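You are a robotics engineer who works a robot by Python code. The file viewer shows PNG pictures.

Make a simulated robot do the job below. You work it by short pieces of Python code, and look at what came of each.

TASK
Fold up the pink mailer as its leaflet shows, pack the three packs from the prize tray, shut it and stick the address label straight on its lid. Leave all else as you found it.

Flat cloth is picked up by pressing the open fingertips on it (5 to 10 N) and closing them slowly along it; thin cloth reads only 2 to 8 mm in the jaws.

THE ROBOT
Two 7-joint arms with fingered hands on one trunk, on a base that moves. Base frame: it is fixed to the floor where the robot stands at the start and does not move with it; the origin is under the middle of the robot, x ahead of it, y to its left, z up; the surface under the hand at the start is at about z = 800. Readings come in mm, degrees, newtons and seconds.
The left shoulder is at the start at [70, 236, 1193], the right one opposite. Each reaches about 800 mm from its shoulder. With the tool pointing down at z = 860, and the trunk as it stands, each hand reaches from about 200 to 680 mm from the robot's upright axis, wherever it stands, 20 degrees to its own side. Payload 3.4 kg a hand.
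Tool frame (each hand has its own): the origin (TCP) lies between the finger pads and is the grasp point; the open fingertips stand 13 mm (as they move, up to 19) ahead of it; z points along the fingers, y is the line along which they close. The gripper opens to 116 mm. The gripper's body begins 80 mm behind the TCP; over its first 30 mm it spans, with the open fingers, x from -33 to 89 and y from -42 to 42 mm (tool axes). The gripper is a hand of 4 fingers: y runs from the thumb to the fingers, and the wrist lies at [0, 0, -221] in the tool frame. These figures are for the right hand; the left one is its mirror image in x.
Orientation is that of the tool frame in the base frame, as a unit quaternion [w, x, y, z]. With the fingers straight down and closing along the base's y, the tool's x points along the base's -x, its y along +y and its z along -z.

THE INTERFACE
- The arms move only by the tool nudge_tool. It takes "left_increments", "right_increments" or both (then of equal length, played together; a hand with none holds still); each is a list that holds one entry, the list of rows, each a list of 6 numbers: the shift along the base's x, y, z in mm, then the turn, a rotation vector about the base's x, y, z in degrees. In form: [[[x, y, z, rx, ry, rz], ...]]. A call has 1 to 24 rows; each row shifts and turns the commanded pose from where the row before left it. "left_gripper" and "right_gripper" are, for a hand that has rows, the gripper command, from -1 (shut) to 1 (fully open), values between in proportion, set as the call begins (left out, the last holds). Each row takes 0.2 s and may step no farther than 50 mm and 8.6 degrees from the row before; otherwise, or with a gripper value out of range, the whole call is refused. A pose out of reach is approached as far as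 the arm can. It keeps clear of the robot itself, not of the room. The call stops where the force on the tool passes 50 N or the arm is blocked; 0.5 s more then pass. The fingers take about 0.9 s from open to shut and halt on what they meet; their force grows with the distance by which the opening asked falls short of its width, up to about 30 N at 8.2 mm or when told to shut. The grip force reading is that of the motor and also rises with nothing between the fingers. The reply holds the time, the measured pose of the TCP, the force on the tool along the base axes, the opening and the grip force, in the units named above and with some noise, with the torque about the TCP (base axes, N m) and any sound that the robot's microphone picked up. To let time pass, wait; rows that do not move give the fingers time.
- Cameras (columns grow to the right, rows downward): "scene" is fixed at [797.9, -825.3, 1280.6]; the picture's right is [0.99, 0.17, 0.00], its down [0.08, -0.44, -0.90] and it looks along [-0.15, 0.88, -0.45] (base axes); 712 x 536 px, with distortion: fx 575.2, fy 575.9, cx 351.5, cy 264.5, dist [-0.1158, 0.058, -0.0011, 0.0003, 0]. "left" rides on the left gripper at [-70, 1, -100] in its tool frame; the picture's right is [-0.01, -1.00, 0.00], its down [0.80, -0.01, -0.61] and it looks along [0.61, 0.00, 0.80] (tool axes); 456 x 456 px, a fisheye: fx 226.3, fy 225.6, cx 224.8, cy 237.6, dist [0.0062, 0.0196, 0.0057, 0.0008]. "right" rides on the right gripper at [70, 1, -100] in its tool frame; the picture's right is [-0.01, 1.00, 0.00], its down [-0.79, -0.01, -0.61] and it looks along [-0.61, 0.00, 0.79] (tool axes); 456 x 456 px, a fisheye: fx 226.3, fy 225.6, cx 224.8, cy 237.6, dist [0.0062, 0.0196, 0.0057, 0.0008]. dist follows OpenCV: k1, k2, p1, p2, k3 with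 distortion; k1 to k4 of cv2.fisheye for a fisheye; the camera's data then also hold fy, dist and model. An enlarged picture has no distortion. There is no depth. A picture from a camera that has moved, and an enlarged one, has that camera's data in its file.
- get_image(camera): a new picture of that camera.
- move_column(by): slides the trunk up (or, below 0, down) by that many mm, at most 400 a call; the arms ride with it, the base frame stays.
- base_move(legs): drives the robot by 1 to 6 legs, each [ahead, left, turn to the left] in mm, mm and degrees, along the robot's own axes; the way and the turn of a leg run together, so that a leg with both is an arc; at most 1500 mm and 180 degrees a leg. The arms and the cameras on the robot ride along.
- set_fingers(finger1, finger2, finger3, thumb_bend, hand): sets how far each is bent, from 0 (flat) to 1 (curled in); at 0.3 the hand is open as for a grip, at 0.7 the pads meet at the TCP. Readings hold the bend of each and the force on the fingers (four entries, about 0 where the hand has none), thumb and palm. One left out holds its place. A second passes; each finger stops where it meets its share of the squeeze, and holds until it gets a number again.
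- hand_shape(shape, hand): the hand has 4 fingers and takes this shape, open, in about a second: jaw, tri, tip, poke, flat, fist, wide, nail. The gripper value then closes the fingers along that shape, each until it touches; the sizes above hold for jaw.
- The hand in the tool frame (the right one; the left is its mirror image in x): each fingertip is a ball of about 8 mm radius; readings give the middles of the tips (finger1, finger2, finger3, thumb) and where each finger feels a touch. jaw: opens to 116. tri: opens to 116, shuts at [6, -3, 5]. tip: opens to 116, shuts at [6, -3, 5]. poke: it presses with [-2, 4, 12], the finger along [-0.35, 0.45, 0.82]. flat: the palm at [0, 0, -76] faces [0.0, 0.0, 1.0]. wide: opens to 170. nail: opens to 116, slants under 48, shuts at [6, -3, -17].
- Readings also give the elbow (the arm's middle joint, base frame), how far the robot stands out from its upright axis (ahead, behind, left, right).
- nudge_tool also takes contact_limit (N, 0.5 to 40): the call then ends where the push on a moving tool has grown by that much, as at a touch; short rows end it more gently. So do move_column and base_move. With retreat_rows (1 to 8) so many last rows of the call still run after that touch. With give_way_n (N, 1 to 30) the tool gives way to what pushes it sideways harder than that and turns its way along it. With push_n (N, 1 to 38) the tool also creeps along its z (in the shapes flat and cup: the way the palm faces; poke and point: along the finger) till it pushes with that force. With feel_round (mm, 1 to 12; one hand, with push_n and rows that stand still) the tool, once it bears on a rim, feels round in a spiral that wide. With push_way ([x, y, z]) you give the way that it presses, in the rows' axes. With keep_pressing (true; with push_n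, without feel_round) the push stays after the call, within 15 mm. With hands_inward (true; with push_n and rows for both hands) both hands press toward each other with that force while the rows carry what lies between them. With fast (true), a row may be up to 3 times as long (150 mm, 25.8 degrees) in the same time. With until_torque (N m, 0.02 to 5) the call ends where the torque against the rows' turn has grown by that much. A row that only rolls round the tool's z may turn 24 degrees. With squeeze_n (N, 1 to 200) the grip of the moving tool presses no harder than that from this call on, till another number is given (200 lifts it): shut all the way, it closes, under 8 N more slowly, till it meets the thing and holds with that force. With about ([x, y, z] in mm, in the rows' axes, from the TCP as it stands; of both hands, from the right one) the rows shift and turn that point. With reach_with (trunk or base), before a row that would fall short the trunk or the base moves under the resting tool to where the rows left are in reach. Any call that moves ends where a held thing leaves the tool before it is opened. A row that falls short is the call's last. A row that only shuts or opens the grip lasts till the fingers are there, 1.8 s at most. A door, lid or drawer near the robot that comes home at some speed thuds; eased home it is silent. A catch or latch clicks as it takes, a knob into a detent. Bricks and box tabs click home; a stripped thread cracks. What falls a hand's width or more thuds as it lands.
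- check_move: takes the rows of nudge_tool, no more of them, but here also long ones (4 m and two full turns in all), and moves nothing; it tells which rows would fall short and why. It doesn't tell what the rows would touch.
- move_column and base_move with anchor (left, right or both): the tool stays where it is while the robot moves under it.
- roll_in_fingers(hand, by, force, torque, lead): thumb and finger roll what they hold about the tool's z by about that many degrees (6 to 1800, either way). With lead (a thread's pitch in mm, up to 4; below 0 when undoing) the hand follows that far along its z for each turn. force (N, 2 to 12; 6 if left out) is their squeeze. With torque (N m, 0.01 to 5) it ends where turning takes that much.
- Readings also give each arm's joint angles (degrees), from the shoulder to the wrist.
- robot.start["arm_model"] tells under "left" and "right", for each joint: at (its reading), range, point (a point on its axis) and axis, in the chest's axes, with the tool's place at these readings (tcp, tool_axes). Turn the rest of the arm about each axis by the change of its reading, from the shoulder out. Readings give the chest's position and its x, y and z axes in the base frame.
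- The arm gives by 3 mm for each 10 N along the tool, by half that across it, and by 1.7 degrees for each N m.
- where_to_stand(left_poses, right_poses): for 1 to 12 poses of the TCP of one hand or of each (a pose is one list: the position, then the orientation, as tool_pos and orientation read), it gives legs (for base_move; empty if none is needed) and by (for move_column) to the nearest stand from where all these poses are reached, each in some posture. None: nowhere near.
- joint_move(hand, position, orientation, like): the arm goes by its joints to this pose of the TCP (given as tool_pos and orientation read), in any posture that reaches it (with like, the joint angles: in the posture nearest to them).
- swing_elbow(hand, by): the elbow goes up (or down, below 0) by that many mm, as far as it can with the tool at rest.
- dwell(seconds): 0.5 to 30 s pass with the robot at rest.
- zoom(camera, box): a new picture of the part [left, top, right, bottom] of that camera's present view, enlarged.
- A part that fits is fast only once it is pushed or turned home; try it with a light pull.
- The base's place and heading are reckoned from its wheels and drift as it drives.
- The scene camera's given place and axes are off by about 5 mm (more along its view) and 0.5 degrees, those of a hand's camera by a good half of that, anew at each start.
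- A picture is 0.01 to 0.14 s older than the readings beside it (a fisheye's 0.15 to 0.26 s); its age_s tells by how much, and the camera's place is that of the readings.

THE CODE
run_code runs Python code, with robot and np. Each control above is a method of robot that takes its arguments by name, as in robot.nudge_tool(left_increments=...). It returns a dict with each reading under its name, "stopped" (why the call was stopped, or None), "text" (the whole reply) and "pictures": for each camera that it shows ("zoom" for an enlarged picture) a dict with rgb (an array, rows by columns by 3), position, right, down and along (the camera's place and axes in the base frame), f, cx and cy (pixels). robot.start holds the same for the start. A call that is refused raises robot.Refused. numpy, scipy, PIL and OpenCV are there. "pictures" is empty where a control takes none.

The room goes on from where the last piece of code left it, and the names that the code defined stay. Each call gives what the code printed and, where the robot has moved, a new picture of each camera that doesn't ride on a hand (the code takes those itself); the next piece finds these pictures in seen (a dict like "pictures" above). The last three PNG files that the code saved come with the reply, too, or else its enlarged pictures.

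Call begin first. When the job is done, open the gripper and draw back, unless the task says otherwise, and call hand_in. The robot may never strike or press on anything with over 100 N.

Request:
begin()

```text
The code runs in /workdir/runs/start0.
t: 0.0
left_tool_pos: [372.6, 430.5, 1060.0]
left_orientation: [-0.001, 0.0, 1.0, -0.001]
left_ft_force: [-0.1, 0.8, -0.5]
left_torque: [0.02, -0.02, -0.02]
left_gripper_width: 116.0
left_grasp_force: 0.0
left_shape: jaw
left_bend: [0.3, 0.3, 0.3, 0.3]
left_finger forces: [0.1, 0.0, 0.1, 0.1, 0.0, 0.0]
left_fingertips: [[-19.4, 65.7, 5.2], [19.5, 66.8, 4.6], [18.6, -65.9, 5.4], [-19.2, -66.5, 5.5]]
left_joint angles: [-5.4, 85.0, 24.7, 112.9, -87.1, 109.7, -68.0]
left_elbow: [93.7, 512.3, 1177.4]
right_tool_pos: [346.0, 42.1, 1103.9]
right_orientation: [-0.001, -0.001, 1.0, 0.0]
right_ft_force: [-0.4, -0.2, -0.6]
right_torque: [-0.02, 0.03, 0.0]
right_gripper_width: 115.9
right_grasp_force: 0.0
right_shape: jaw
right_bend: [0.3, 0.3, 0.3, 0.3]
right_finger forces: [0.0, 0.1, 0.0, 0.1, 0.0, 0.1]
right_fingertips: [[19.5, 65.0, 5.2], [-18.7, 65.9, 4.2], [-18.8, -65.8, 4.9], [18.9, -66.4, 5.2]]
right_joint angles: [87.9, 5.3, -64.5, 101.4, 93.0, -115.2, 6.3]
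right_elbow: [344.7, -237.4, 1197.8]
trunk travel left (down, up): [-700.0, 240.0]
robot x, y, heading: [-1.8, 2.2, 0.0]
stands out: [468.0, 263.0, 574.0, 301.0]
chest position: [2.5, 2.1, 1193.5]
chest axes: [[1.0, 0.0, -0.0022], [0.0, 1.0, -0.0017], [0.0022, 0.0017, 1.0]]
at 0 s; pictures: scene
```

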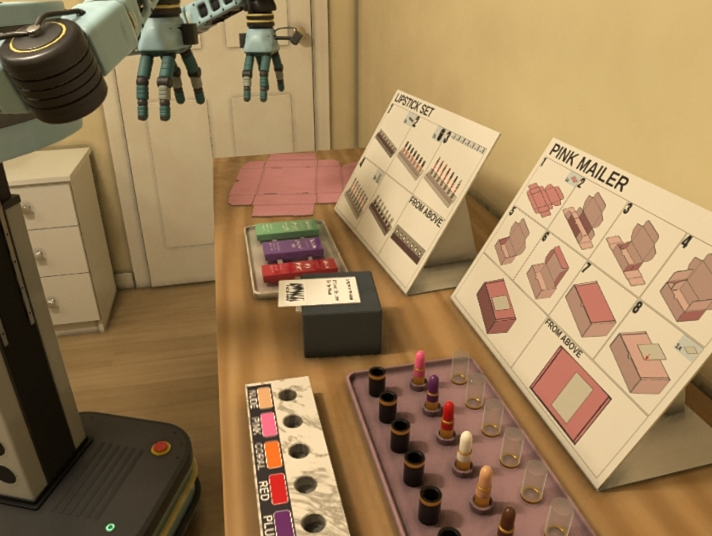

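```python
from PIL import Image
import os, json
def save(p,name):
    Image.fromarray(p['rgb']).save(name)
print(robot.start.keys())
print(robot.start['arm_model'])
r=robot.zoom(camera='scene',box=[440,125,712,490])
p=r['pictures']['zoom']; print({k:v for k,v in p.items() if k!='rgb'}, p['rgb'].shape)
save(p,'z1.png')
r=robot.get_image(camera='left'); p=r['pictures']['left']; save(p,'l.png');print({k:v for k,v in p.items() if k!='rgb'})
r=robot.get_image(camera='right'); p=r['pictures']['right']; save(p,'r.png')
print(r['text'])
```

```text
dict_keys(['stopped', 'text', 't', 'left_tool_pos', 'left_orientation', 'left_ft_force', 'left_torque', 'left_gripper_width', 'left_grasp_force', 'left_shape', 'left_bend', 'left_finger forces', 'left_fingertips', 'left_joint angles', 'left_elbow', 'right_tool_pos', 'right_orientation', 'right_ft_force', 'right_torque', 'right_gripper_width', 'right_grasp_force', 'right_shape', 'right_bend', 'right_finger forces', 'right_fingertips', 'right_joint angles', 'right_elbow', 'trunk travel left (down, up)', 'robot x, y, heading', 'stands out', 'chest position', 'chest axes', 'pictures', 'arm_model'])
{'left': {'at': [-5.35, 85.0, 24.71, 112.87, -87.13, 109.68, -67.99], 'range': [[-66.0, 170.0], [-23.0, 147.0], [-147.0, 147.0], [2.0, 144.0], [-164.0, 164.0], [-115.0, 115.0], [-172.0, 172.0]], 'point': [[67.4, 167.1, 0.5], [67.4, 234.0, 0.6], [66.7, 315.8, -6.3], [92.2, 507.6, -13.1], [187.1, 499.9, 21.3], [367.0, 426.8, 91.2], [367.2, 426.9, 36.2]], 'axis': [[0.0, -1.0, -0.0017], [0.9958, 0.0002, -0.0911], [0.0079, -0.9963, 0.0851], [0.3339, -0.0775, -0.9394], [-0.8716, 0.3541, -0.339], [0.3752, 0.9269, 0.0035], [-0.0035, -0.0024, 1.0]], 'slides': [False, False, False, False, False, False, False], 'tcp': [367.8, 427.3, -130.2], 'tool_axes':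 [[-1.0, 0.0005, -0.0035], [0.0004, 1.0, 0.0024], [0.0035, 0.0024, -1.0]]}, 'right': {'at': [87.94, 5.28, -64.46, 101.37, 93.04, -115.22, 6.3], 'range': [[-66.0, 170.0], [-23.0, 147.0], [-147.0, 147.0], [2.0, 144.0], [-164.0, 164.0], [-115.0, 115.0], [-172.0, 172.0]], 'point': [[67.4, -171.3, -0.1], [67.4, -238.2, -0.2], [149.0, -245.7, -2.9], [342.3, -237.5, 2.9], [361.1, -147.8, 46.0], [340.3, 37.6, 134.3], [340.5, 37.7, 79.3]], 'axis': [[0.0, -1.0, -0.0017], [-0.0337, 0.0017, -0.9994], [0.9952, -0.0919, -0.0337], [-0.0092, -0.4309, 0.9024], [-0.1007, 0.8982, 0.4279], [0.994, 0.1097, 0.0038], [0.0035, 0.0024, -1.0]], 'slides': [False, False, False, False, False, False, False], 'tcp': [341.1, 38.1, -87.2], 'tool_axes': [[-1.0, 0.0001, -0.0035], [0.0001, 1.0, 0.0024], [0.0035, 0.0024, -1.0]]}}
{'position': array([ 797.9, -825.3, 1280.6]), 'right': array([0.9852, 0.1717, 0.    ]), 'down': array([ 0.0764, -0.4386, -0.8954]), 'along': array([-0.1537,  0.8821, -0.4452]), 'f': 810.5, 'cx': 173.3, 'cy': 204.4, 'age_s': 0.036} (539, 712, 3)
{'position': array([ 443.7,  431.9, 1161.5]), 'right': array([ 0.0077, -1.    ,  0.0015]), 'down': array([-0.7936, -0.0052,  0.6084]), 'along': array([-0.6084, -0.0059, -0.7936]), 'f': 226.3, 'cx': 224.8, 'cy': 237.6, 'fy': 225.6, 'dist': array([0.0062, 0.0196, 0.0057, 0.0008]), 'model': 'fisheye', 'age_s': 0.192}
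taken
at 0 s; pictures: z1.png, l.png, r.png
```

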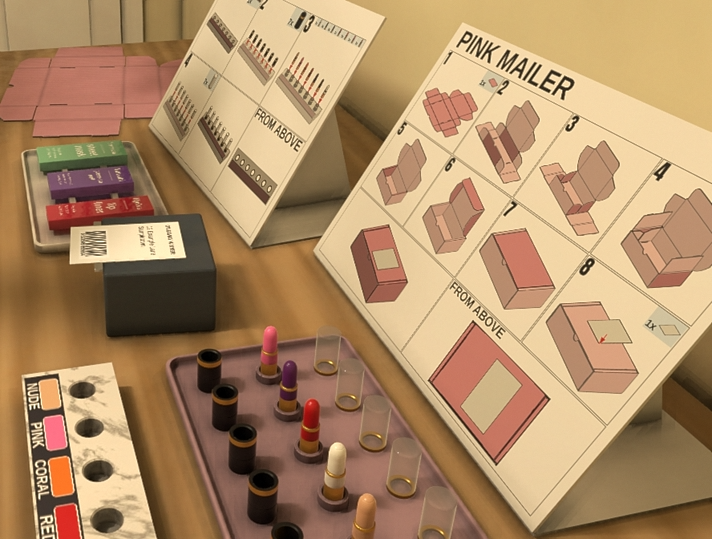

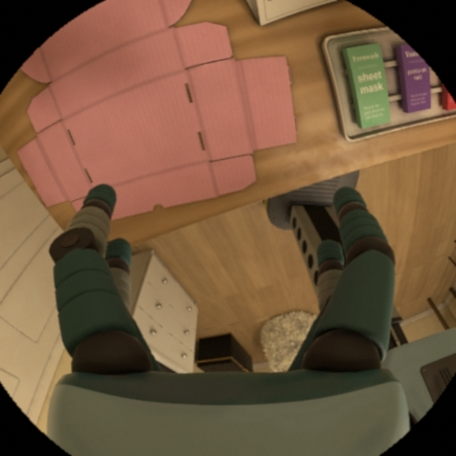

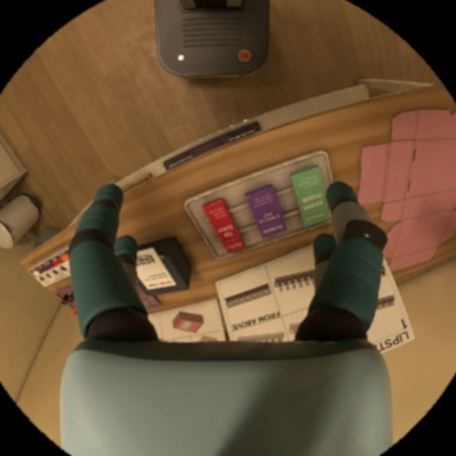

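```python
r=robot.zoom(camera='scene',box=[490,150,620,260]); save(r['pictures']['zoom'],'z1.png')
r=robot.zoom(camera='scene',box=[595,195,712,335]); save(r['pictures']['zoom'],'z2.png')
r=robot.zoom(camera='scene',box=[470,205,630,345]); save(r['pictures']['zoom'],'z3.png')
```

```text
at 0 s; pictures: z1.png, z2.png, z3.png
```

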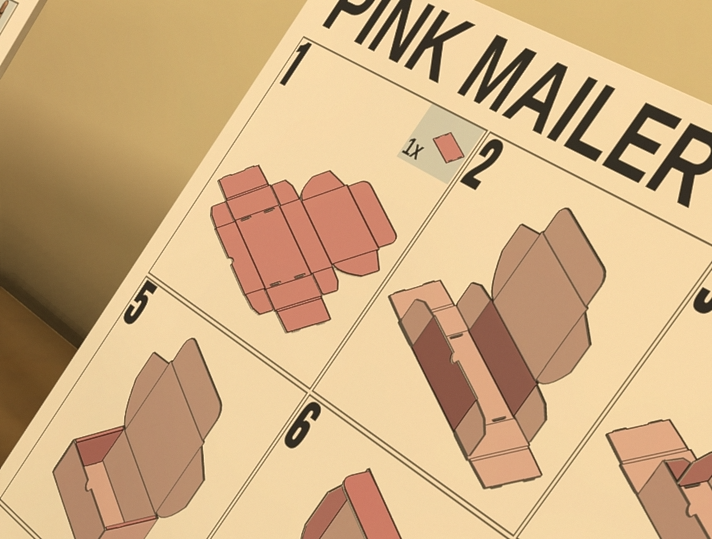

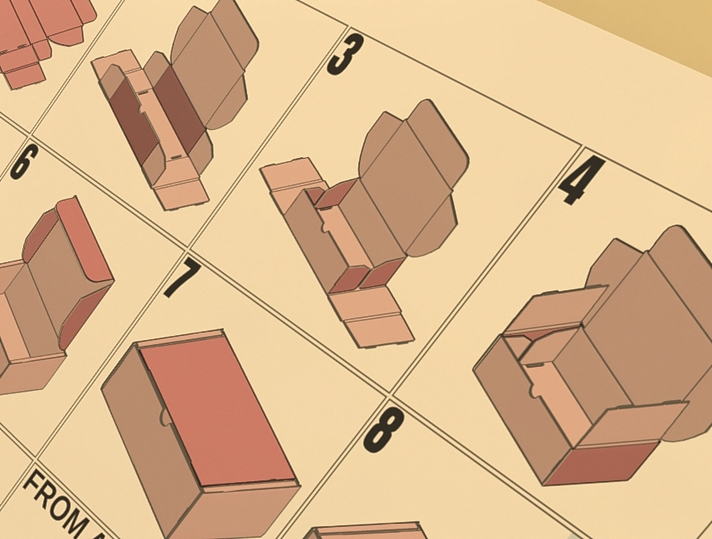

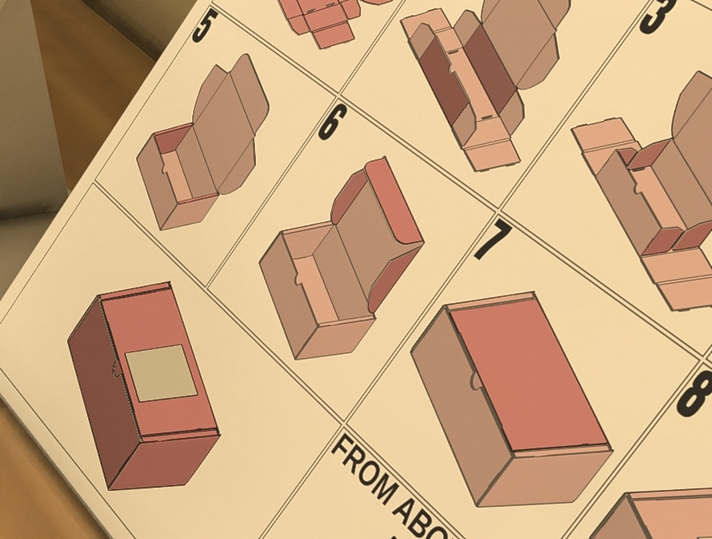

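```python
import cv2
from scipy.spatial.transform import Rotation as Rot
helper = r'''
import numpy as np, cv2
from PIL import Image, ImageDraw
from scipy.spatial.transform import Rotation as Rot
def save(p,name):
    Image.fromarray(p['rgb'] if isinstance(p,dict) else p).save(name)
def camR(p): return np.array([p['right'],p['down'],p['along']],float)
def proj(p,X):
    X=np.asarray(X,float); sh=X.shape[:-1]; X=X.reshape(-1,3)
    c=(X-np.asarray(p['position']))@camR(p).T
    fx=p['f']; fy=p.get('fy',fx); d=p.get('dist',None)
    if p.get('model')=='fisheye':
        r=np.hypot(c[:,0],c[:,1])+1e-9; th=np.arctan2(r,c[:,2])
        td=th*(1+d[0]*th**2+d[1]*th**4+d[2]*th**6+d[3]*th**8)
        u=c[:,0]/r*td; v=c[:,1]/r*td
    else:
        z=np.where(c[:,2]>1e-3,c[:,2],1e-3); x=c[:,0]/z; y=c[:,1]/z
        if d is not None:
            r2=np.minimum(x*x+y*y,4); k=1+d[0]*r2+d[1]*r2**2+d[4]*r2**3
            u=x*k+2*d[2]*x*y+d[3]*(r2+2*x*x); v=y*k+d[2]*(r2+2*y*y)+2*d[3]*x*y
        else: u,v=x,y
    return np.stack([u*fx+p['cx'],v*fy+p['cy']],-1).reshape(sh+(2,))
def ray(p,uv):
    fx=p['f']; fy=p.get('fy',fx); d=p.get('dist',None)
    x=(uv[0]-p['cx'])/fx; y=(uv[1]-p['cy'])/fy
    if p.get('model')=='fisheye':
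        td=np.hypot(x,y)+1e-12; th=td
        for _ in range(30):
            f=th*(1+d[0]*th**2+d[1]*th**4+d[2]*th**6+d[3]*th**8)-td
            th-=f/(1+3*d[0]*th**2+5*d[1]*th**4+7*d[2]*th**6+9*d[3]*th**8)
        c=np.array([x/td*np.sin(th),y/td*np.sin(th),np.cos(th)])
    elif d is not None:
        q=cv2.undistortPoints(np.array([[[uv[0],uv[1]]]],float),np.array([[fx,0,p['cx']],[0,fy,p['cy']],[0,0,1]]),np.asarray(d,float))[0,0]
        c=np.array([q[0],q[1],1.])
    else: c=np.array([x,y,1.])
    w=camR(p).T@c
    return np.asarray(p['position'],float), w/np.linalg.norm(w)
def onz(p,uv,z=800):
    o,d=ray(p,uv); return o+d*(z-o[2])/d[2]
def tri(*obs):
    A=np.zeros((3,3)); b=np.zeros(3); rs=[]
    for p,uv in obs:
        o,d=ray(p,uv); M=np.eye(3)-np.outer(d,d); A+=M; b+=M@o; rs.append((o,M))
    X=np.linalg.solve(A,b)
    return X,[round(float(np.linalg.norm(M@(X-o))),1) for o,M in rs]
def planeview(p,O,ex,ey,xr,yr,s=2.,grid=20):
    # picture right = ex, picture up = ey
    xs=np.arange(xr[0],xr[1],1/s); ys=np.arange(yr[1],yr[0],-1/s)
    Xg,Yg=np.meshgrid(xs,ys)
    P=np.asarray(O,float)+Xg[...,None]*np.asarray(ex,float)+Yg[...,None]*np.asarray(ey,float)
    uv=proj(p,P).astype(np.float32)
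    im=cv2.remap(p['rgb'],uv[...,0],uv[...,1],cv2.INTER_CUBIC)
    if grid:
        ov=im.copy()
        for x in np.arange(np.ceil(xr[0]/grid)*grid,xr[1],grid):
            u=int(round((x-xr[0])*s)); cv2.line(ov,(u,0),(u,im.shape[0]),(0,255,255),1)
        for y in np.arange(np.ceil(yr[0]/grid)*grid,yr[1],grid):
            v=int(round((yr[1]-y)*s)); cv2.line(ov,(0,v),(im.shape[1],v),(0,255,255),1)
        im=cv2.addWeighted(ov,.25,im,.75,0)
        for x in np.arange(np.ceil(xr[0]/grid)*grid,xr[1],grid):
            u=int(round((x-xr[0])*s)); cv2.putText(im,str(int(x)),(u+1,11),0,.35,(255,255,0),1)
        for y in np.arange(np.ceil(yr[0]/grid)*grid,yr[1],grid):
            v=int(round((yr[1]-y)*s)); cv2.putText(im,str(int(y)),(1,v-2),0,.35,(255,255,0),1)
    return im
def q2R(q): return Rot.from_quat([q[1],q[2],q[3],q[0]]).as_matrix()
def R2q(R):
    q=Rot.from_matrix(R).as_quat(); return [float(q[3]),float(q[0]),float(q[1]),float(q[2])]
'''
open('helper.py','w').write(helper); exec(helper)
np.set_printoptions(precision=1,suppress=True)
pl=robot.get_image(camera='left')['pictures']['left']; pr=robot.get_image(camera='right')['pictures']['right']; ps=robot.get_image(camera='scene')['pictures']['scene']
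# view: right = -y, up = +x ; labels are -y
for n,p in (('a',pl),('b',pr),('c',ps)):
    save(planeview(p,[0,0,800],[0,-1,0],[1,0,0],(-900,400),(150,900),s=0.9,grid=100),n+'.png')
```

```text
at 0 s; pictures: a.png, b.png, c.png
```

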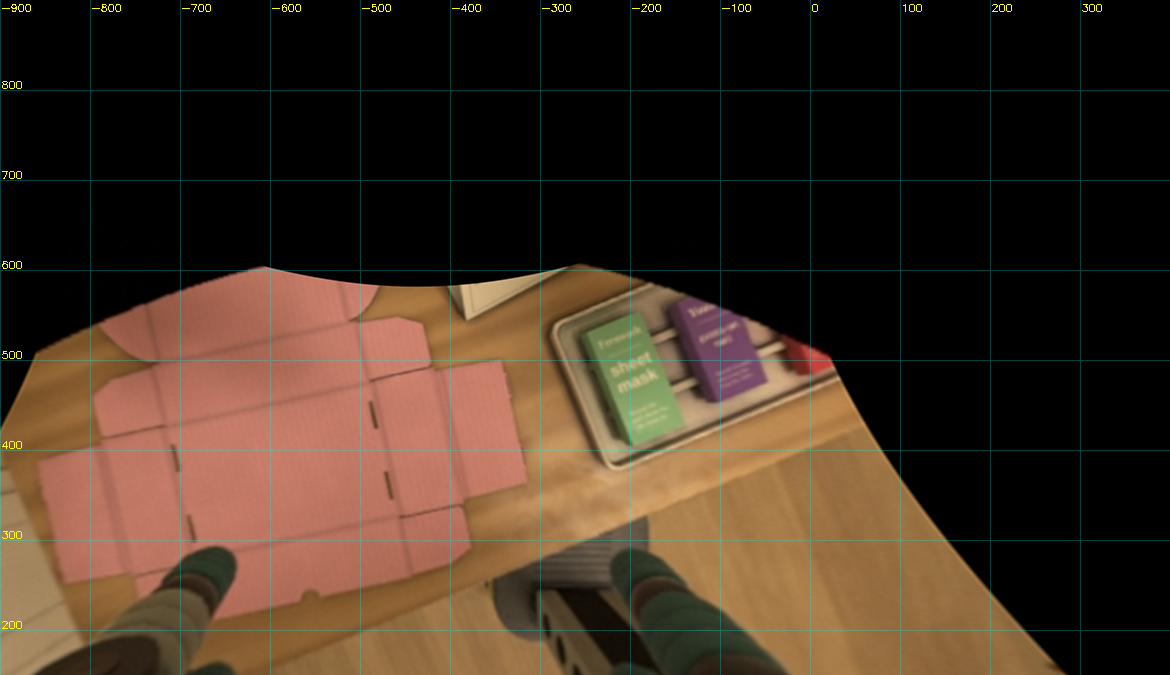

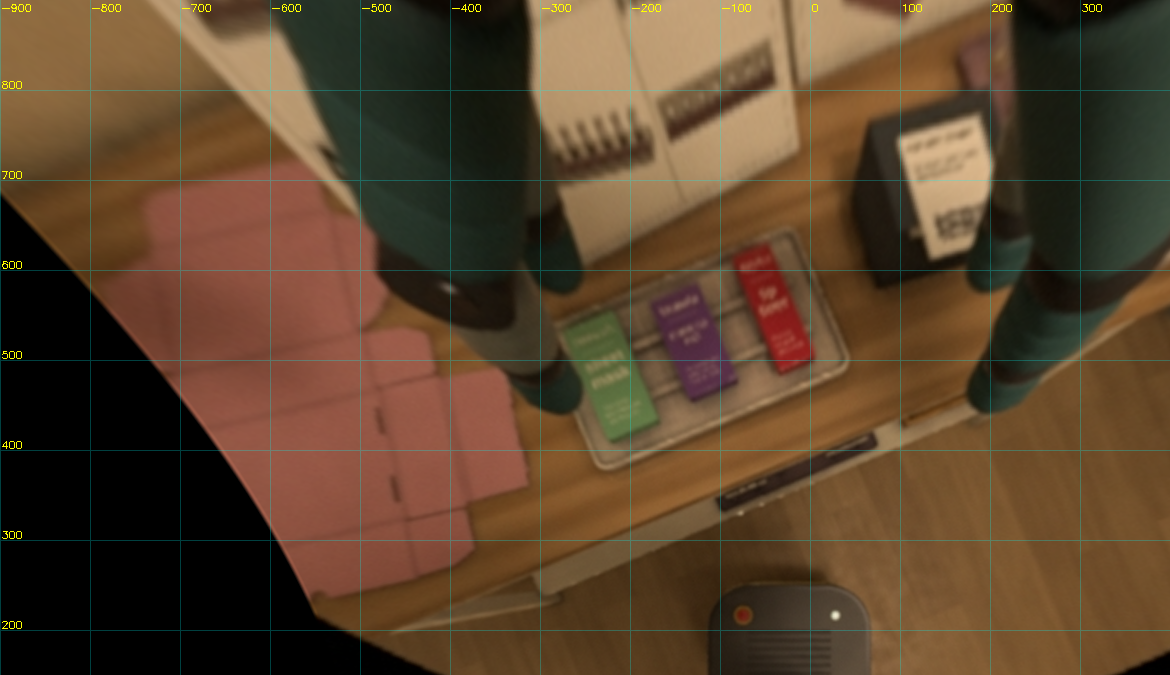

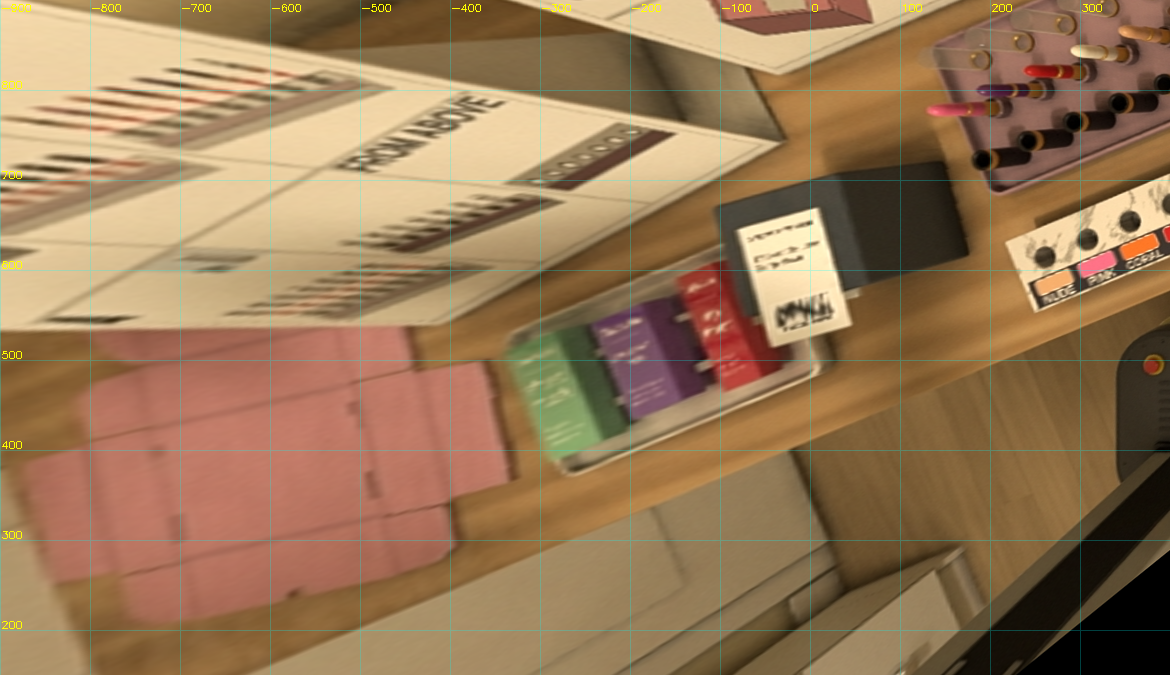

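```python
a=np.radians(21); U=np.array([np.cos(a),np.sin(a),0]); V=np.array([-np.sin(a),np.cos(a),0])
save(planeview(pl,[0,0,0],-V,U,(-1600,400),(-1200,900),s=0.45,grid=200),'a.png')
save(planeview(ps,[0,0,0],-V,U,(-1600,400),(-1200,900),s=0.45,grid=200),'b.png')
r=robot.zoom(camera='scene',box=[205,130,385,250]); save(r['pictures']['zoom'],'z1.png')
```

```text
at 0 s; pictures: a.png, b.png, z1.png
```

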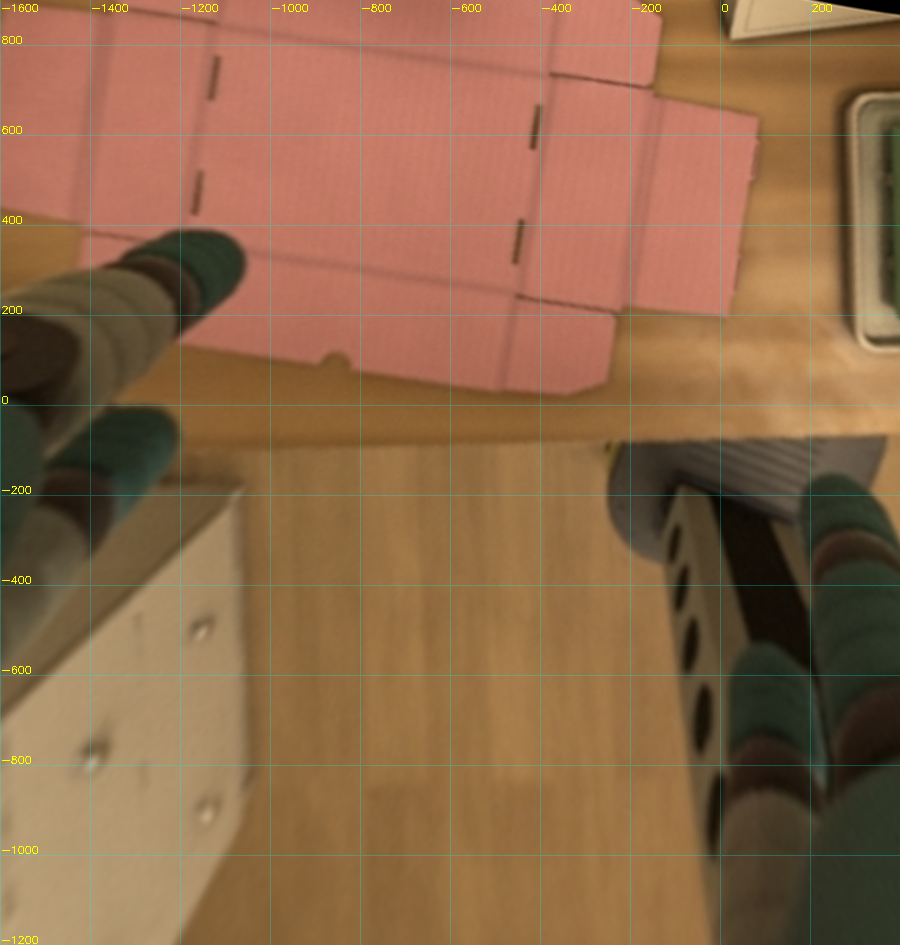

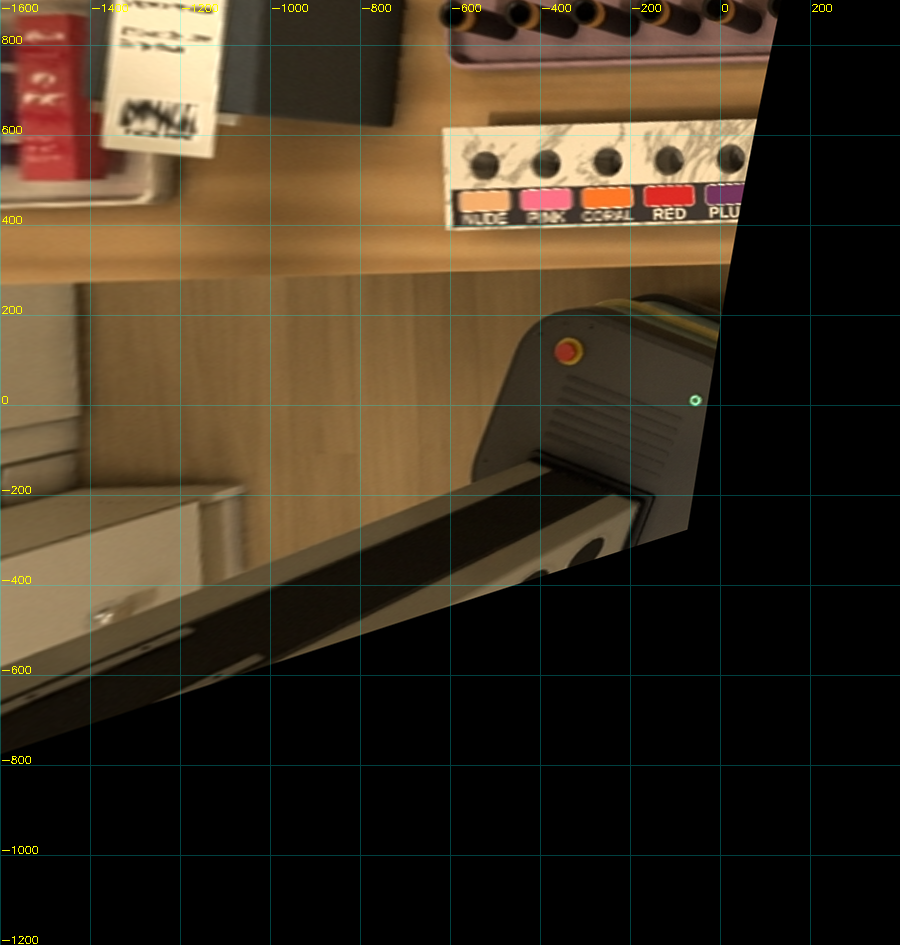

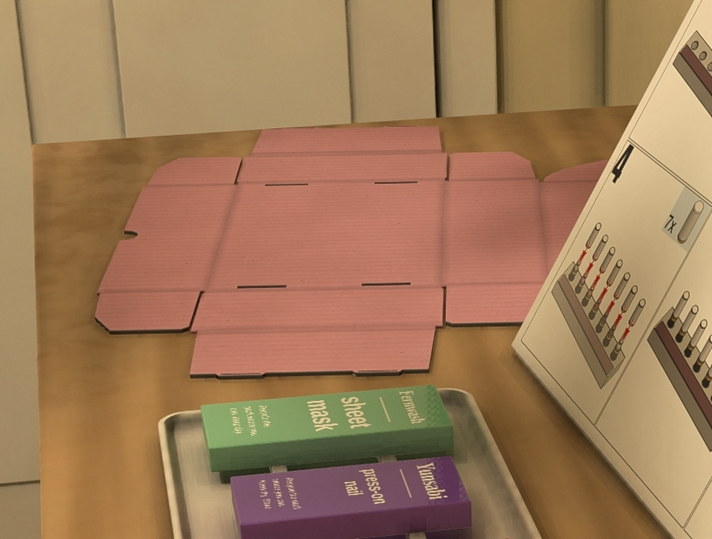

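```python
r=robot.base_move(legs=[[0,0,21],[0,400,0]])
print(r['text'])
pl=robot.get_image(camera='left')['pictures']['left']; pr=robot.get_image(camera='right')['pictures']['right']
save(pl,'l.png'); save(pr,'r.png')
```

```text
t: 3.7
left_tool_pos: [62.5, 898.5, 1059.6]
left_orientation: [-0.001, -0.173, 0.985, -0.002]
left_ft_force: [-0.2, -0.4, 0.6]
left_torque: [-0.04, 0.0, 0.03]
left_gripper_width: 116.0
left_grasp_force: 0.0
left_shape: jaw
left_bend: [0.3, 0.3, 0.3, 0.3]
left_finger forces: [0.0, 0.1, 0.1, 0.0, 0.1, 0.0]
left_fingertips: [[-19.4, 65.7, 5.2], [19.5, 66.8, 4.6], [18.6, -65.9, 5.4], [-19.2, -66.5, 5.5]]
left_joint angles: [-5.3, 85.5, 24.5, 113.0, -86.7, 109.5, -67.7]
left_elbow: [-222.4, 877.5, 1183.1]
right_tool_pos: [171.9, 524.4, 1103.8]
right_orientation: [-0.001, -0.174, 0.985, -0.002]
right_ft_force: [0.3, 0.1, -0.4]
right_torque: [-0.03, -0.01, -0.01]
right_gripper_width: 115.9
right_grasp_force: 0.1
right_shape: jaw
right_bend: [0.3, 0.3, 0.3, 0.3]
right_finger forces: [0.1, 0.1, 0.1, 0.0, 0.0, 0.0]
right_fingertips: [[19.5, 65.0, 5.2], [-18.7, 65.9, 4.2], [-18.8, -65.8, 4.9], [18.9, -66.4, 5.2]]
right_joint angles: [87.9, 5.5, -64.3, 101.6, 93.2, -115.3, 6.3]
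right_elbow: [266.3, 262.7, 1195.0]
trunk travel left (down, up): [-700.0, 240.0]
robot x, y, heading: [-138.8, 367.6, 19.9]
stands out: [468.0, 263.0, 577.0, 298.0]
chest position: [-137.3, 371.2, 1193.9]
chest axes: [[0.9395, 0.3424, -0.0022], [-0.3424, 0.9395, -0.0046], [0.0005, 0.0051, 1.0]]
at 4 s; pictures: scene, l.png, r.png
```

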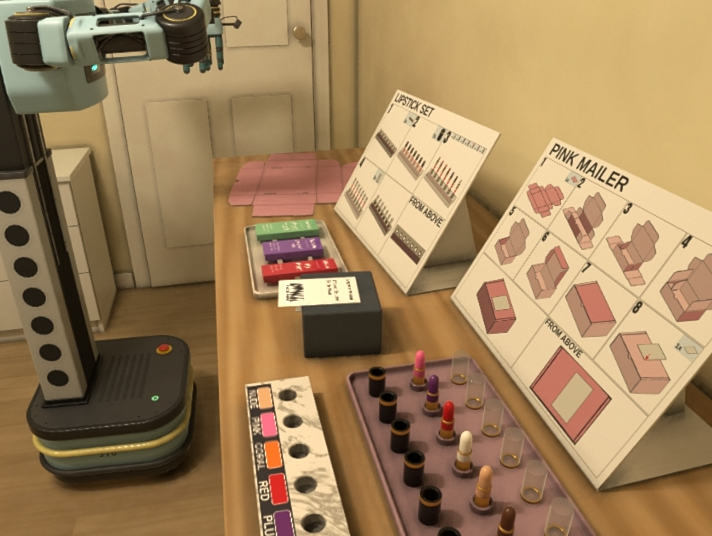

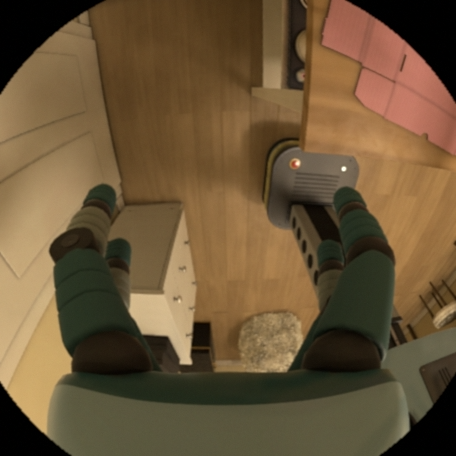

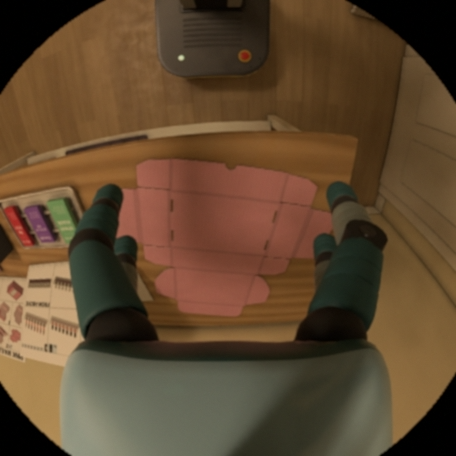

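```python
a=np.radians(20); U=np.array([np.cos(a),np.sin(a),0]); V=np.array([-np.sin(a),np.cos(a),0])
z=robot.zoom(camera='right',box=[105,120,365,335])['pictures']['zoom']; save(z,'z1.png')
print({k:v for k,v in z.items() if k!='rgb'},z['rgb'].shape)
save(planeview(z,[0,0,802],-V,U,(-780,-80),(320,1000),s=1.5,grid=50),'a.png')
```

```text
{'position': array([ 105.9,  500.6, 1203.5]), 'right': array([-0.3,  0.9, -0. ]), 'down': array([0.8, 0.3, 0.6]), 'along': array([ 0.6,  0.2, -0.8]), 'f': 318.6, 'cx': 205.3, 'cy': 248.7, 'age_s': 0.253} (456, 456, 3)
at 4 s; pictures: z1.png, a.png
```

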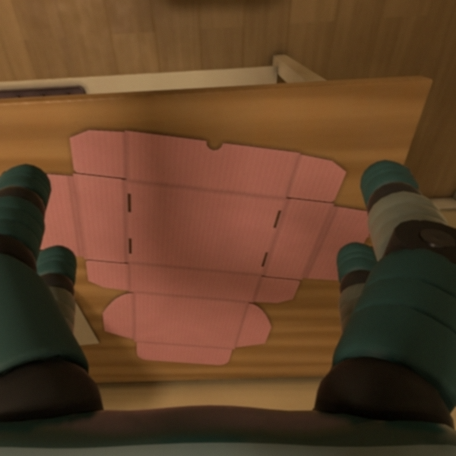

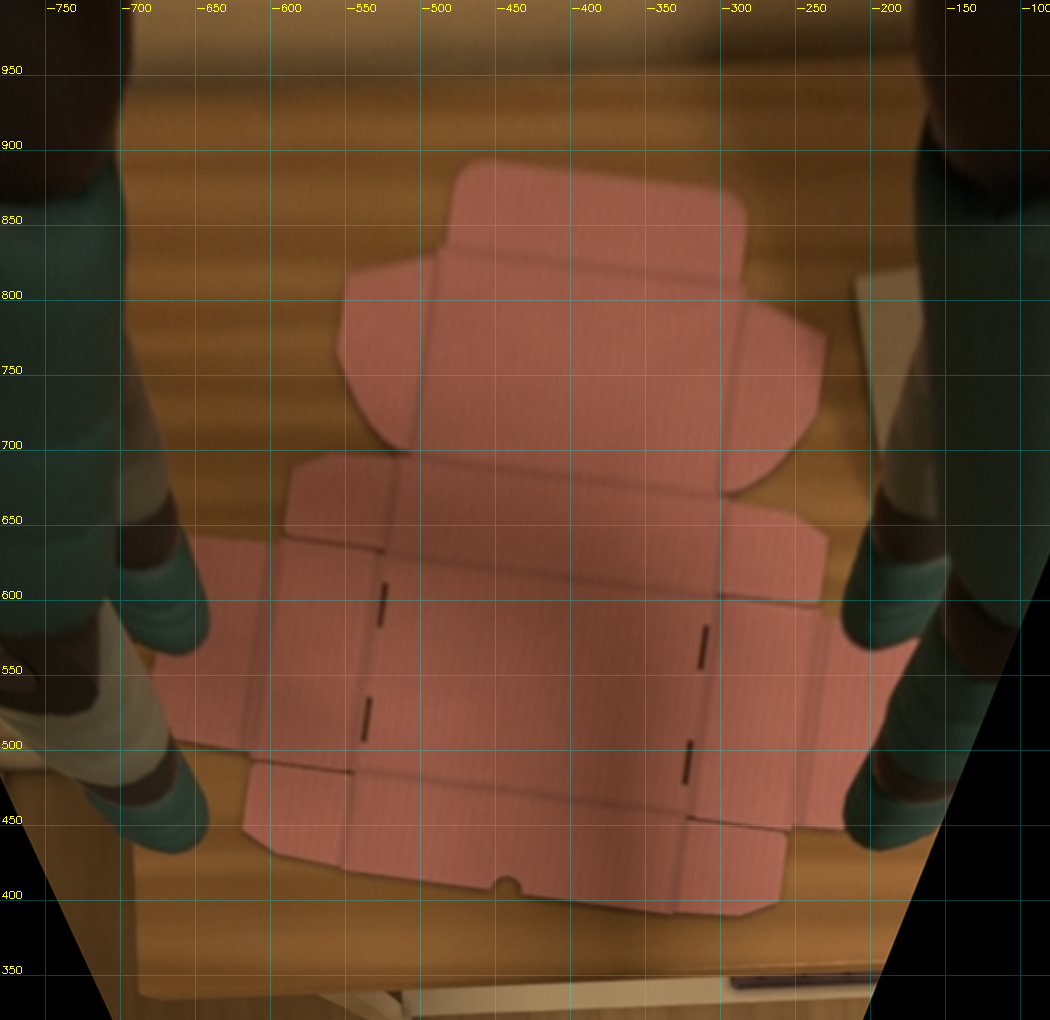

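```python
helper2=r'''
TA=np.radians(22.5)
def Rz(d): return Rot.from_euler('z',d,degrees=True).as_matrix()
def Rx(d): return Rot.from_euler('x',d,degrees=True).as_matrix()
def Ry(d): return Rot.from_euler('y',d,degrees=True).as_matrix()
RT=Rz(22.5)
def T2W(p): return RT@np.asarray(p,float)
def W2T(p): return RT.T@np.asarray(p,float)
DOWN=np.diag([-1.,1,-1])
S={}
def upd(r):
    S['r']=r; return r
def rd():
    return upd(robot.get_image(camera='scene'))
def pose(h,r=None):
    r=r or S['r']; return np.array(r[h+'_tool_pos'],float), q2R(r[h+'_orientation'])
def tips(h,r=None):
    r=r or S['r']; p,R=pose(h,r); return p+np.array(r[h+'_fingertips'])@R.T
AM=robot.start['arm_model']
def fk(h,q,chest=None):
    m=AM[h]; R=np.eye(3); t=np.zeros(3); pts=[]; axs=[]
    for i in range(7):
        a=np.array(m['axis'][i]); a=a/np.linalg.norm(a); p=np.array(m['point'][i])
        pts.append(R@p+t); axs.append(R@a)
        Ri=Rot.from_rotvec(a*np.radians(q[i]-m['at'][i])).as_matrix()
        t=R@(p-Ri@p)+t; R=R@Ri
    tcp=R@np.array(m['tcp'])+t; Rt=R@np.array(m['tool_axes']).T
    pts=np.array(pts); axs=np.array(axs)
    if chest is not None:
        cp,cR=chest; tcp=cR@tcp+cp; Rt=cR@Rt; pts=pts@cR.T+cp; axs=axs@cR.T
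    return tcp,Rt,pts,axs
def chest(r=None):
    r=r or S['r']; return np.array(r['chest position'],float), np.array(r['chest axes'],float).T
def ik(h,p,R,q0,ch=None,it=100,margin=3):
    ch=ch or chest(); rg=np.array(AM[h]['range']); q=np.array(q0,float); mid=rg.mean(1); half=(rg[:,1]-rg[:,0])/2
    for k in range(it):
        t,Rt,pts,axs=fk(h,q,ch)
        e=np.r_[(p-t)/300,Rot.from_matrix(R@Rt.T).as_rotvec()]
        J=np.r_[np.cross(axs,t-pts).T/300,axs.T]
        Ji=J.T@np.linalg.inv(J@J.T+1e-3*np.eye(6))
        g=-((q-mid)/half)**5*0.3
        dq=Ji@e+((np.eye(7)-Ji@J)@g if k<it-15 else 0)
        dq*=min(1,0.3/(np.abs(dq).max()+1e-9))
        q=np.clip(q+np.degrees(dq),rg[:,0]+margin,rg[:,1]-margin)
    t,Rt,pts,axs=fk(h,q,ch)
    return q,np.linalg.norm(p-t),np.degrees(Rot.from_matrix(R@Rt.T).magnitude()),pts
def tview(p,ur,vr,z=802,s=2,grid=20):
    # labels along the top are -v
    return planeview(p,[0,0,z],-RT[:,1],RT[:,0],(-vr[1],-vr[0]),ur,s=s,grid=grid)
def img(c): return robot.get_image(camera=c)['pictures'][c]
def zm(c,box): return robot.zoom(camera=c,box=[int(b) for b in box])['pictures']['zoom']
'''
open('helper2.py','w').write(helper2); exec(helper2)
r=rd()
for h in ('left','right'):
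    t,R,pts,_=fk(h,r[h+'_joint angles'],chest()); print(t,pose(h)[0]); print(pts)
print('robot T',W2T(chest()[0]))
for n,uv in (('edge1',(140,80+0)),):pass
# yaw reach
for h,v in (('left',480),('right',330)):
  for yaw in range(-180,180,30):
    R=RT@Rz(yaw)@DOWN
    best=None
    for q0 in ([20,40,0,90,0,0,0],[20,60,20,100,-80,90,0],[20,60,-20,100,80,-90,0],[20,60,20,100,80,-90,0]):
        q,e,ea,pts=ik(h,T2W([500,v,830]),R,q0,it=60)
        if e<2 and ea<1: print(h,yaw,q.round(0),W2T(pts[3]).round(0))
```

```text
Traceback (most recent call last):
  File "code7", line 57, in <module>
    t,R,pts,_=fk(h,r[h+'_joint angles'],chest()); print(t,pose(h)[0]); print(pts)
                   ~^^^^^^^^^^^^^^^^^^^
KeyError: 'left_joint angles'
at 4 s; pictures: none, as the robot has not moved
```

```python
helper2=helper2.replace("upd(robot.get_image(camera='scene'))","upd(robot.dwell(seconds=0.5))")
open('helper2.py','w').write(helper2); exec(helper2)
r=rd()
for h in ('left','right'):
    t,R,pts,_=fk(h,r[h+'_joint angles'],chest()); print(t,pose(h)[0]); print(pts)
print('robot T',W2T(chest()[0]))
for h,v in (('left',480),('right',330)):
  for yaw in range(-180,180,30):
    R=RT@Rz(yaw)@DOWN
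    best=None
    for q0 in ([20,60,20,100,-80,90,0],[20,60,-20,100,80,-90,0]):
        q,e,ea,pts=ik(h,T2W([500,v,830]),R,q0,it=60)
        if e<2 and ea<1: print(h,yaw,q.round(0),W2T(pts[3]).round(0))
```

```text
[  62.   894.2 1061.8] [  64.7  899.4 1059.8]
[[-131.1  547.  1193.8]
 [-154.   609.8 1193.7]
 [-182.7  686.4 1186.7]
 [-224.3  875.4 1179.7]
 [-132.5  900.9 1213.8]
 [  61.7  894.5 1283.2]
 [  61.8  894.4 1228.2]]
[ 170.   519.7 1105.9] [ 171.6  523.4 1104.5]
[[ -15.2  229.  1194. ]
 [   7.7  166.2 1194. ]
 [  86.8  187.3 1191.2]
 [ 265.4  261.8 1196.8]
 [ 252.5  352.7 1239.6]
 [ 169.9  520.2 1327.4]
 [ 169.9  520.  1272.4]]
robot T [  13.7  391.5 1193.8]
left -180 [  67.   30.  -84.   88. -110.   83.  150.] [ 326.  726. 1097.]
left -180 [ 68.  31. -87.  88.  72. -82. -30.] [ 329.  727. 1103.]
left -150 [  44.   23.  -54.   88. -133.  100.  169.] [ 289.  698. 1019.]
left -150 [ 68.  31. -86.  88.  71. -82.   0.] [ 329.  727. 1103.]
left -120 [ 68.  31. -86.  88.  71. -82.  30.] [ 328.  727. 1102.]
left -90 [  77.   30.  -98.   88. -101.   75. -118.] [ 339.  725. 1133.]
left -90 [ 67.  31. -85.  88.  71. -83.  60.] [ 328.  727. 1100.]
left -60 [  76.   30.  -97.   88. -102.   76.  -88.] [ 338.  726. 1130.]
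left -60 [ 66.  30. -83.  88.  70. -84.  90.] [ 326.  726. 1095.]
left -30 [  76.   30.  -96.   88. -102.   76.  -58.] [ 337.  726. 1129.]
left -30 [ 62.  30. -78.  88.  66. -87. 119.] [ 320.  724. 1080.]
left 0 [  76.   30.  -96.   88. -102.   76.  -28.] [ 337.  726. 1129.]
left 0 [ 49.  25. -60.  88.  53. -96. 143.] [ 299.  709. 1036.]
left 30 [  76.   30.  -96.   88. -102.   76.    2.] [ 337.  726. 1128.]
left 60 [  76.   30.  -96.   88. -102.   77.   32.] [ 337.  726. 1128.]
left 60 [  22.  -20.   -3.   88.  -18. -111.  157.] [210. 523. 967.]
left 90 [  75.   30.  -96.   88. -102.   77.   62.] [ 337.  726. 1128.]
left 90 [  71.   31.  -90.   88.   74.  -80. -119.] [ 332.  727. 1113.]
left 120 [  75.   31.  -95.   88. -103.   77.   92.] [ 336.  726. 1125.]
left 120 [ 69.  31. -88.  88.  72. -81. -89.] [ 330.  727. 1106.]
left 150 [  73.   31.  -92.   88. -105.   79.  121.] [ 334.  727. 1119.]
left 150 [ 69.  31. -87.  88.  72. -82. -59.] [ 329.  727. 1104.]
right -180 [  77.   17.  -98.   77. -100.   76.  -30.] [ 331.   89. 1129.]
right -180 [ 53.  13. -64.  77.  51. -96. 142.] [ 294.  106. 1040.]
right -150 [  77.   17.  -98.   77. -100.   76.  -60.] [ 331.   89. 1129.]
right -150 [ 64.  16. -80.  77.  66. -87. 117.] [ 314.   90. 1081.]
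right -120 [  77.   17.  -98.   77. -100.   76.  -90.] [ 331.   89. 1130.]
right -120 [ 68.  17. -85.  77.  70. -84.  88.] [ 319.   88. 1095.]
right -90 [  78.   16.  -99.   77.  -99.   75. -119.] [ 332.   89. 1133.]
right -90 [ 69.  17. -87.  77.  71. -83.  59.] [ 321.   88. 1099.]
right -60 [ 70.  17. -88.  77.  72. -82.  29.] [ 322.   88. 1101.]
right -30 [ 70.  17. -88.  77.  72. -82.  -1.] [ 322.   88. 1102.]
right 0 [  70.   17.  -89.   77. -107.   82.  149.] [ 323.   88. 1104.]
right 0 [ 70.  17. -88.  77.  72. -82. -31.] [ 322.   88. 1103.]
right 30 [  75.   17.  -95.   77. -102.   78.  120.] [ 328.   88. 1122.]
right 30 [ 70.  17. -89.  77.  72. -82. -61.] [ 323.   88. 1104.]
right 60 [  76.   17.  -97.   77. -101.   77.   90.] [ 330.   88. 1127.]
right 60 [ 71.  17. -89.  77.  73. -81. -91.] [ 323.   88. 1106.]
right 90 [  77.   17.  -98.   77. -100.   76.   60.] [ 330.   89. 1128.]
right 90 [  73.   17.  -92.   77.   75.  -80. -120.] [ 325.   88. 1112.]
right 120 [  77.   17.  -98.   77. -100.   76.   30.] [ 330.   89. 1129.]
right 120 [  27.  -20.  -14.   77.  -11. -109.  166.] [216. 244. 980.]
right 150 [  77.   17.  -98.   77. -100.   76.    0.] [ 331.   89. 1129.]
right 150 [  33.   -7.  -29.   77.   11. -109.  149.] [239. 190. 980.]
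at 4 s; pictures: scene
```

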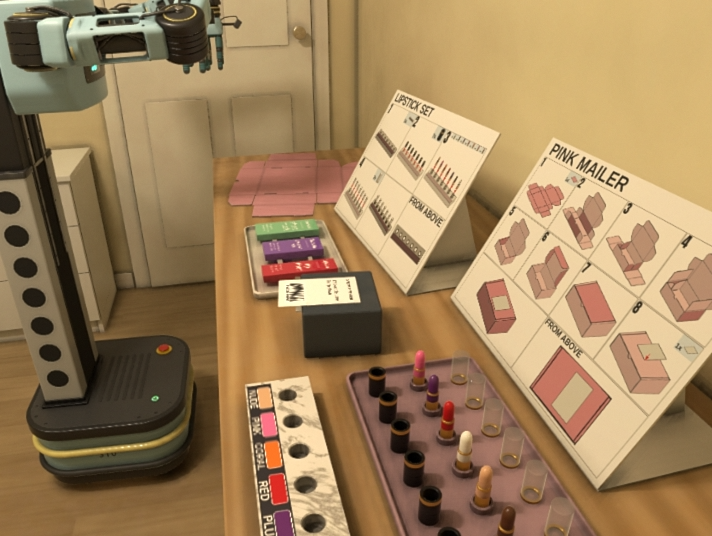

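```python
helper3=r'''
def st(r=None,hs=('left','right')):
    r=r or S['r']
    for h in hs:
        p,R=pose(h,r); Rt=RT.T@R
        print(h[0].upper(),'T',W2T(p),'z',np.round(Rt[:,2]*100).astype(int),'y',np.round(Rt[:,1]*100).astype(int),'F',W2T(r[h+'_ft_force']),'w',r[h+'_gripper_width'],'ff',r[h+'_finger forces'],'q',np.round(r[h+'_joint angles']).astype(int))
    ex=[l for l in r['text'].split('\n') if any(k in l.lower() for k in ('sound','click','thud','stopp','short','heard','touch'))]
    if r['stopped'] or ex: print('  >>',r['stopped'],ex)
def poseT(h,r=None):
    p,R=pose(h,r); return W2T(p),RT.T@R
def tipsT(h,r=None): return tips(h,r)@RT
def rows_to(p0,R0,p1,R1,step=30,ang=7,n=None):
    d=np.asarray(p1,float)-p0; rv=Rot.from_matrix(R1@R0.T).as_rotvec(degrees=True)
    if n is None: n=max(1,int(np.ceil(np.linalg.norm(d)/step)),int(np.ceil(np.linalg.norm(rv)/ang)))
    return [list(map(float,np.r_[T2W(d/n),T2W(rv/n)]))]*n
def run(rows,grip=None,**kw):
    # rows: dict hand->rows
    n=max(len(v) for v in rows.values())
    rows={h:list(v)+[[0.]*6]*(n-len(v)) for h,v in rows.items()}
    for i in range(0,n,24):
        a={h+'_increments':[v[i:i+24]] for h,v in rows.items()}
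        if grip:
            for h,g in grip.items(): a[h+'_gripper']=g
        r=upd(robot.nudge_tool(**a,**kw))
        if r['stopped']: break
    return r
def path(h,wps,step=30,ang=7,g=None,start=None,**kw):
    p,R=start or poseT(h); rows=[]
    for w in wps:
        p1=p if w[0] is None else np.asarray(w[0],float); R1=R if w[1] is None else w[1]
        rows+=rows_to(p,R,p1,R1,step,ang); p,R=p1,R1
    return run({h:rows},grip=None if g is None else {h:g},**kw)
def go(h,p=None,R=None,step=30,ang=7,g=None,**kw): return path(h,[(p,R)],step,ang,g,**kw)
def rel(h,d,step=30,g=None,**kw):
    return run({h:rows_to(np.zeros(3),np.eye(3),d,np.eye(3),step)},grip=None if g is None else {h:g},**kw)
def grip(h,g,n=1,**kw): return run({h:[[0.]*6]*n},grip={h:g},**kw)
def gw(w): return float(np.clip(w/58-1,-1,1))
def Yaw(d): return Rz(d)@DOWN
def szoom(P,size):
    ps=robot.start['pictures']['scene']; ps=dict(ps)
    uv=proj(ps,T2W(P)); return zm('scene',[max(0,uv[0]-size/2),max(0,uv[1]-size*0.375),min(712,uv[0]+size/2),min(536,uv[1]+size*0.375)])
'''
open('helper3.py','w').write(helper3); exec(helper3)
print({k:v for k,v in robot.start['pictures']['scene'].items() if k!='rgb'})
for i in range(3): rd(); st()
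go('right',[470,330,960],Yaw(-90)); st()
ims=[]
for sh in ('jaw',):
    save(szoom([470,330,1050],200),'z1.png')
grip('right',-1); st(); print(S['r']['right_fingertips'])
save(szoom([470,330,1020],130),'z2.png')
```

```text
{'position': array([ 797.9, -825.3, 1280.6]), 'right': array([1. , 0.2, 0. ]), 'down': array([ 0.1, -0.4, -0.9]), 'along': array([-0.2,  0.9, -0.4]), 'f': 575.2, 'cx': 351.5, 'cy': 264.5, 'fy': 575.9, 'dist': array([-0.1,  0.1, -0. ,  0. ,  0. ]), 'model': 'radial', 'age_s': 0.036}
L T [ 402.   803.5 1060.4] z [   0    0 -100] y [  4 100   0] F [0.  0.  0.2] w 116.0 ff [0.1, 0.1, 0.1, 0.0, 0.0, 0.0] q [ -5  85  25 113 -87 110 -68]
R T [ 357.8  417.3 1104.7] z [   0    0 -100] y [  4 100   0] F [ 0.1 -0.1  0.6] w 115.9 ff [0.0, 0.1, 0.1, 0.0, 0.0, 0.0] q [  88    5  -64  101   93 -115    6]
L T [ 402.1  803.4 1060.4] z [   0    0 -100] y [  4 100   0] F [-0.2 -0.1  0.2] w 116.0 ff [0.0, 0.1, 0.0, 0.1, 0.1, 0.0] q [ -5  85  25 113 -87 110 -68]
R T [ 357.9  417.2 1104.7] z [   0    0 -100] y [  4 100   0] F [-0.8  0.3 -0.8] w 115.9 ff [0.1, 0.1, 0.0, 0.1, 0.0, 0.0] q [  88    5  -64  101   93 -115    6]
L T [ 402.   803.5 1060.4] z [   0    0 -100] y [  4 100   0] F [ 0.4  0.2 -0.1] w 116.0 ff [0.0, 0.0, 0.1, 0.0, 0.0, 0.0] q [ -5  85  25 113 -87 110 -68]
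R T [ 357.8  417.3 1104.7] z [   0    0 -100] y [  4 100   0] F [ 0.6 -0.5  0.5] w 115.9 ff [0.1, 0.0, 0.1, 0.0, 0.0, 0.0] q [  88    5  -64  101   93 -115    6]
L T [ 402.1  803.4 1060.4] z [   0    0 -100] y [  4 100   0] F [ 0.3 -0.2  0. ] w 116.0 ff [0.1, 0.0, 0.0, 0.0, 0.1, 0.1] q [ -6  84  24 113 -88 110 -68]
R T [470.6 329.6 962.6] z [   0   -1 -100] y [100   0   0] F [ 0.1  1.2 -0.2] w 115.9 ff [0.0, 0.1, 0.0, 0.0, 0.0, 0.0] q [ 86  23 -88  94  86 -91  68]
L T [ 402.2  803.5 1060.4] z [   0    0 -100] y [  4 100   0] F [-0.2 -0.2 -0.3] w 116.0 ff [0.0, 0.1, 0.0, 0.0, 0.1, 0.1] q [ -6  84  24 113 -88 110 -68]
R T [470.6 329.9 962.9] z [   0   -1 -100] y [100   0   0] F [ 0.2 -0.3 -1.1] w 0.0 ff [0.1, 0.0, 0.1, 0.0, 0.0, 0.0] q [ 86  23 -88  94  86 -91  68]
[[19.3, 6.8, 4.7], [-18.6, 5.1, 4.4], [-19.1, -4.4, 4.2], [18.5, -5.0, 4.8]]
at 14 s; pictures: scene, z1.png, z2.png
```

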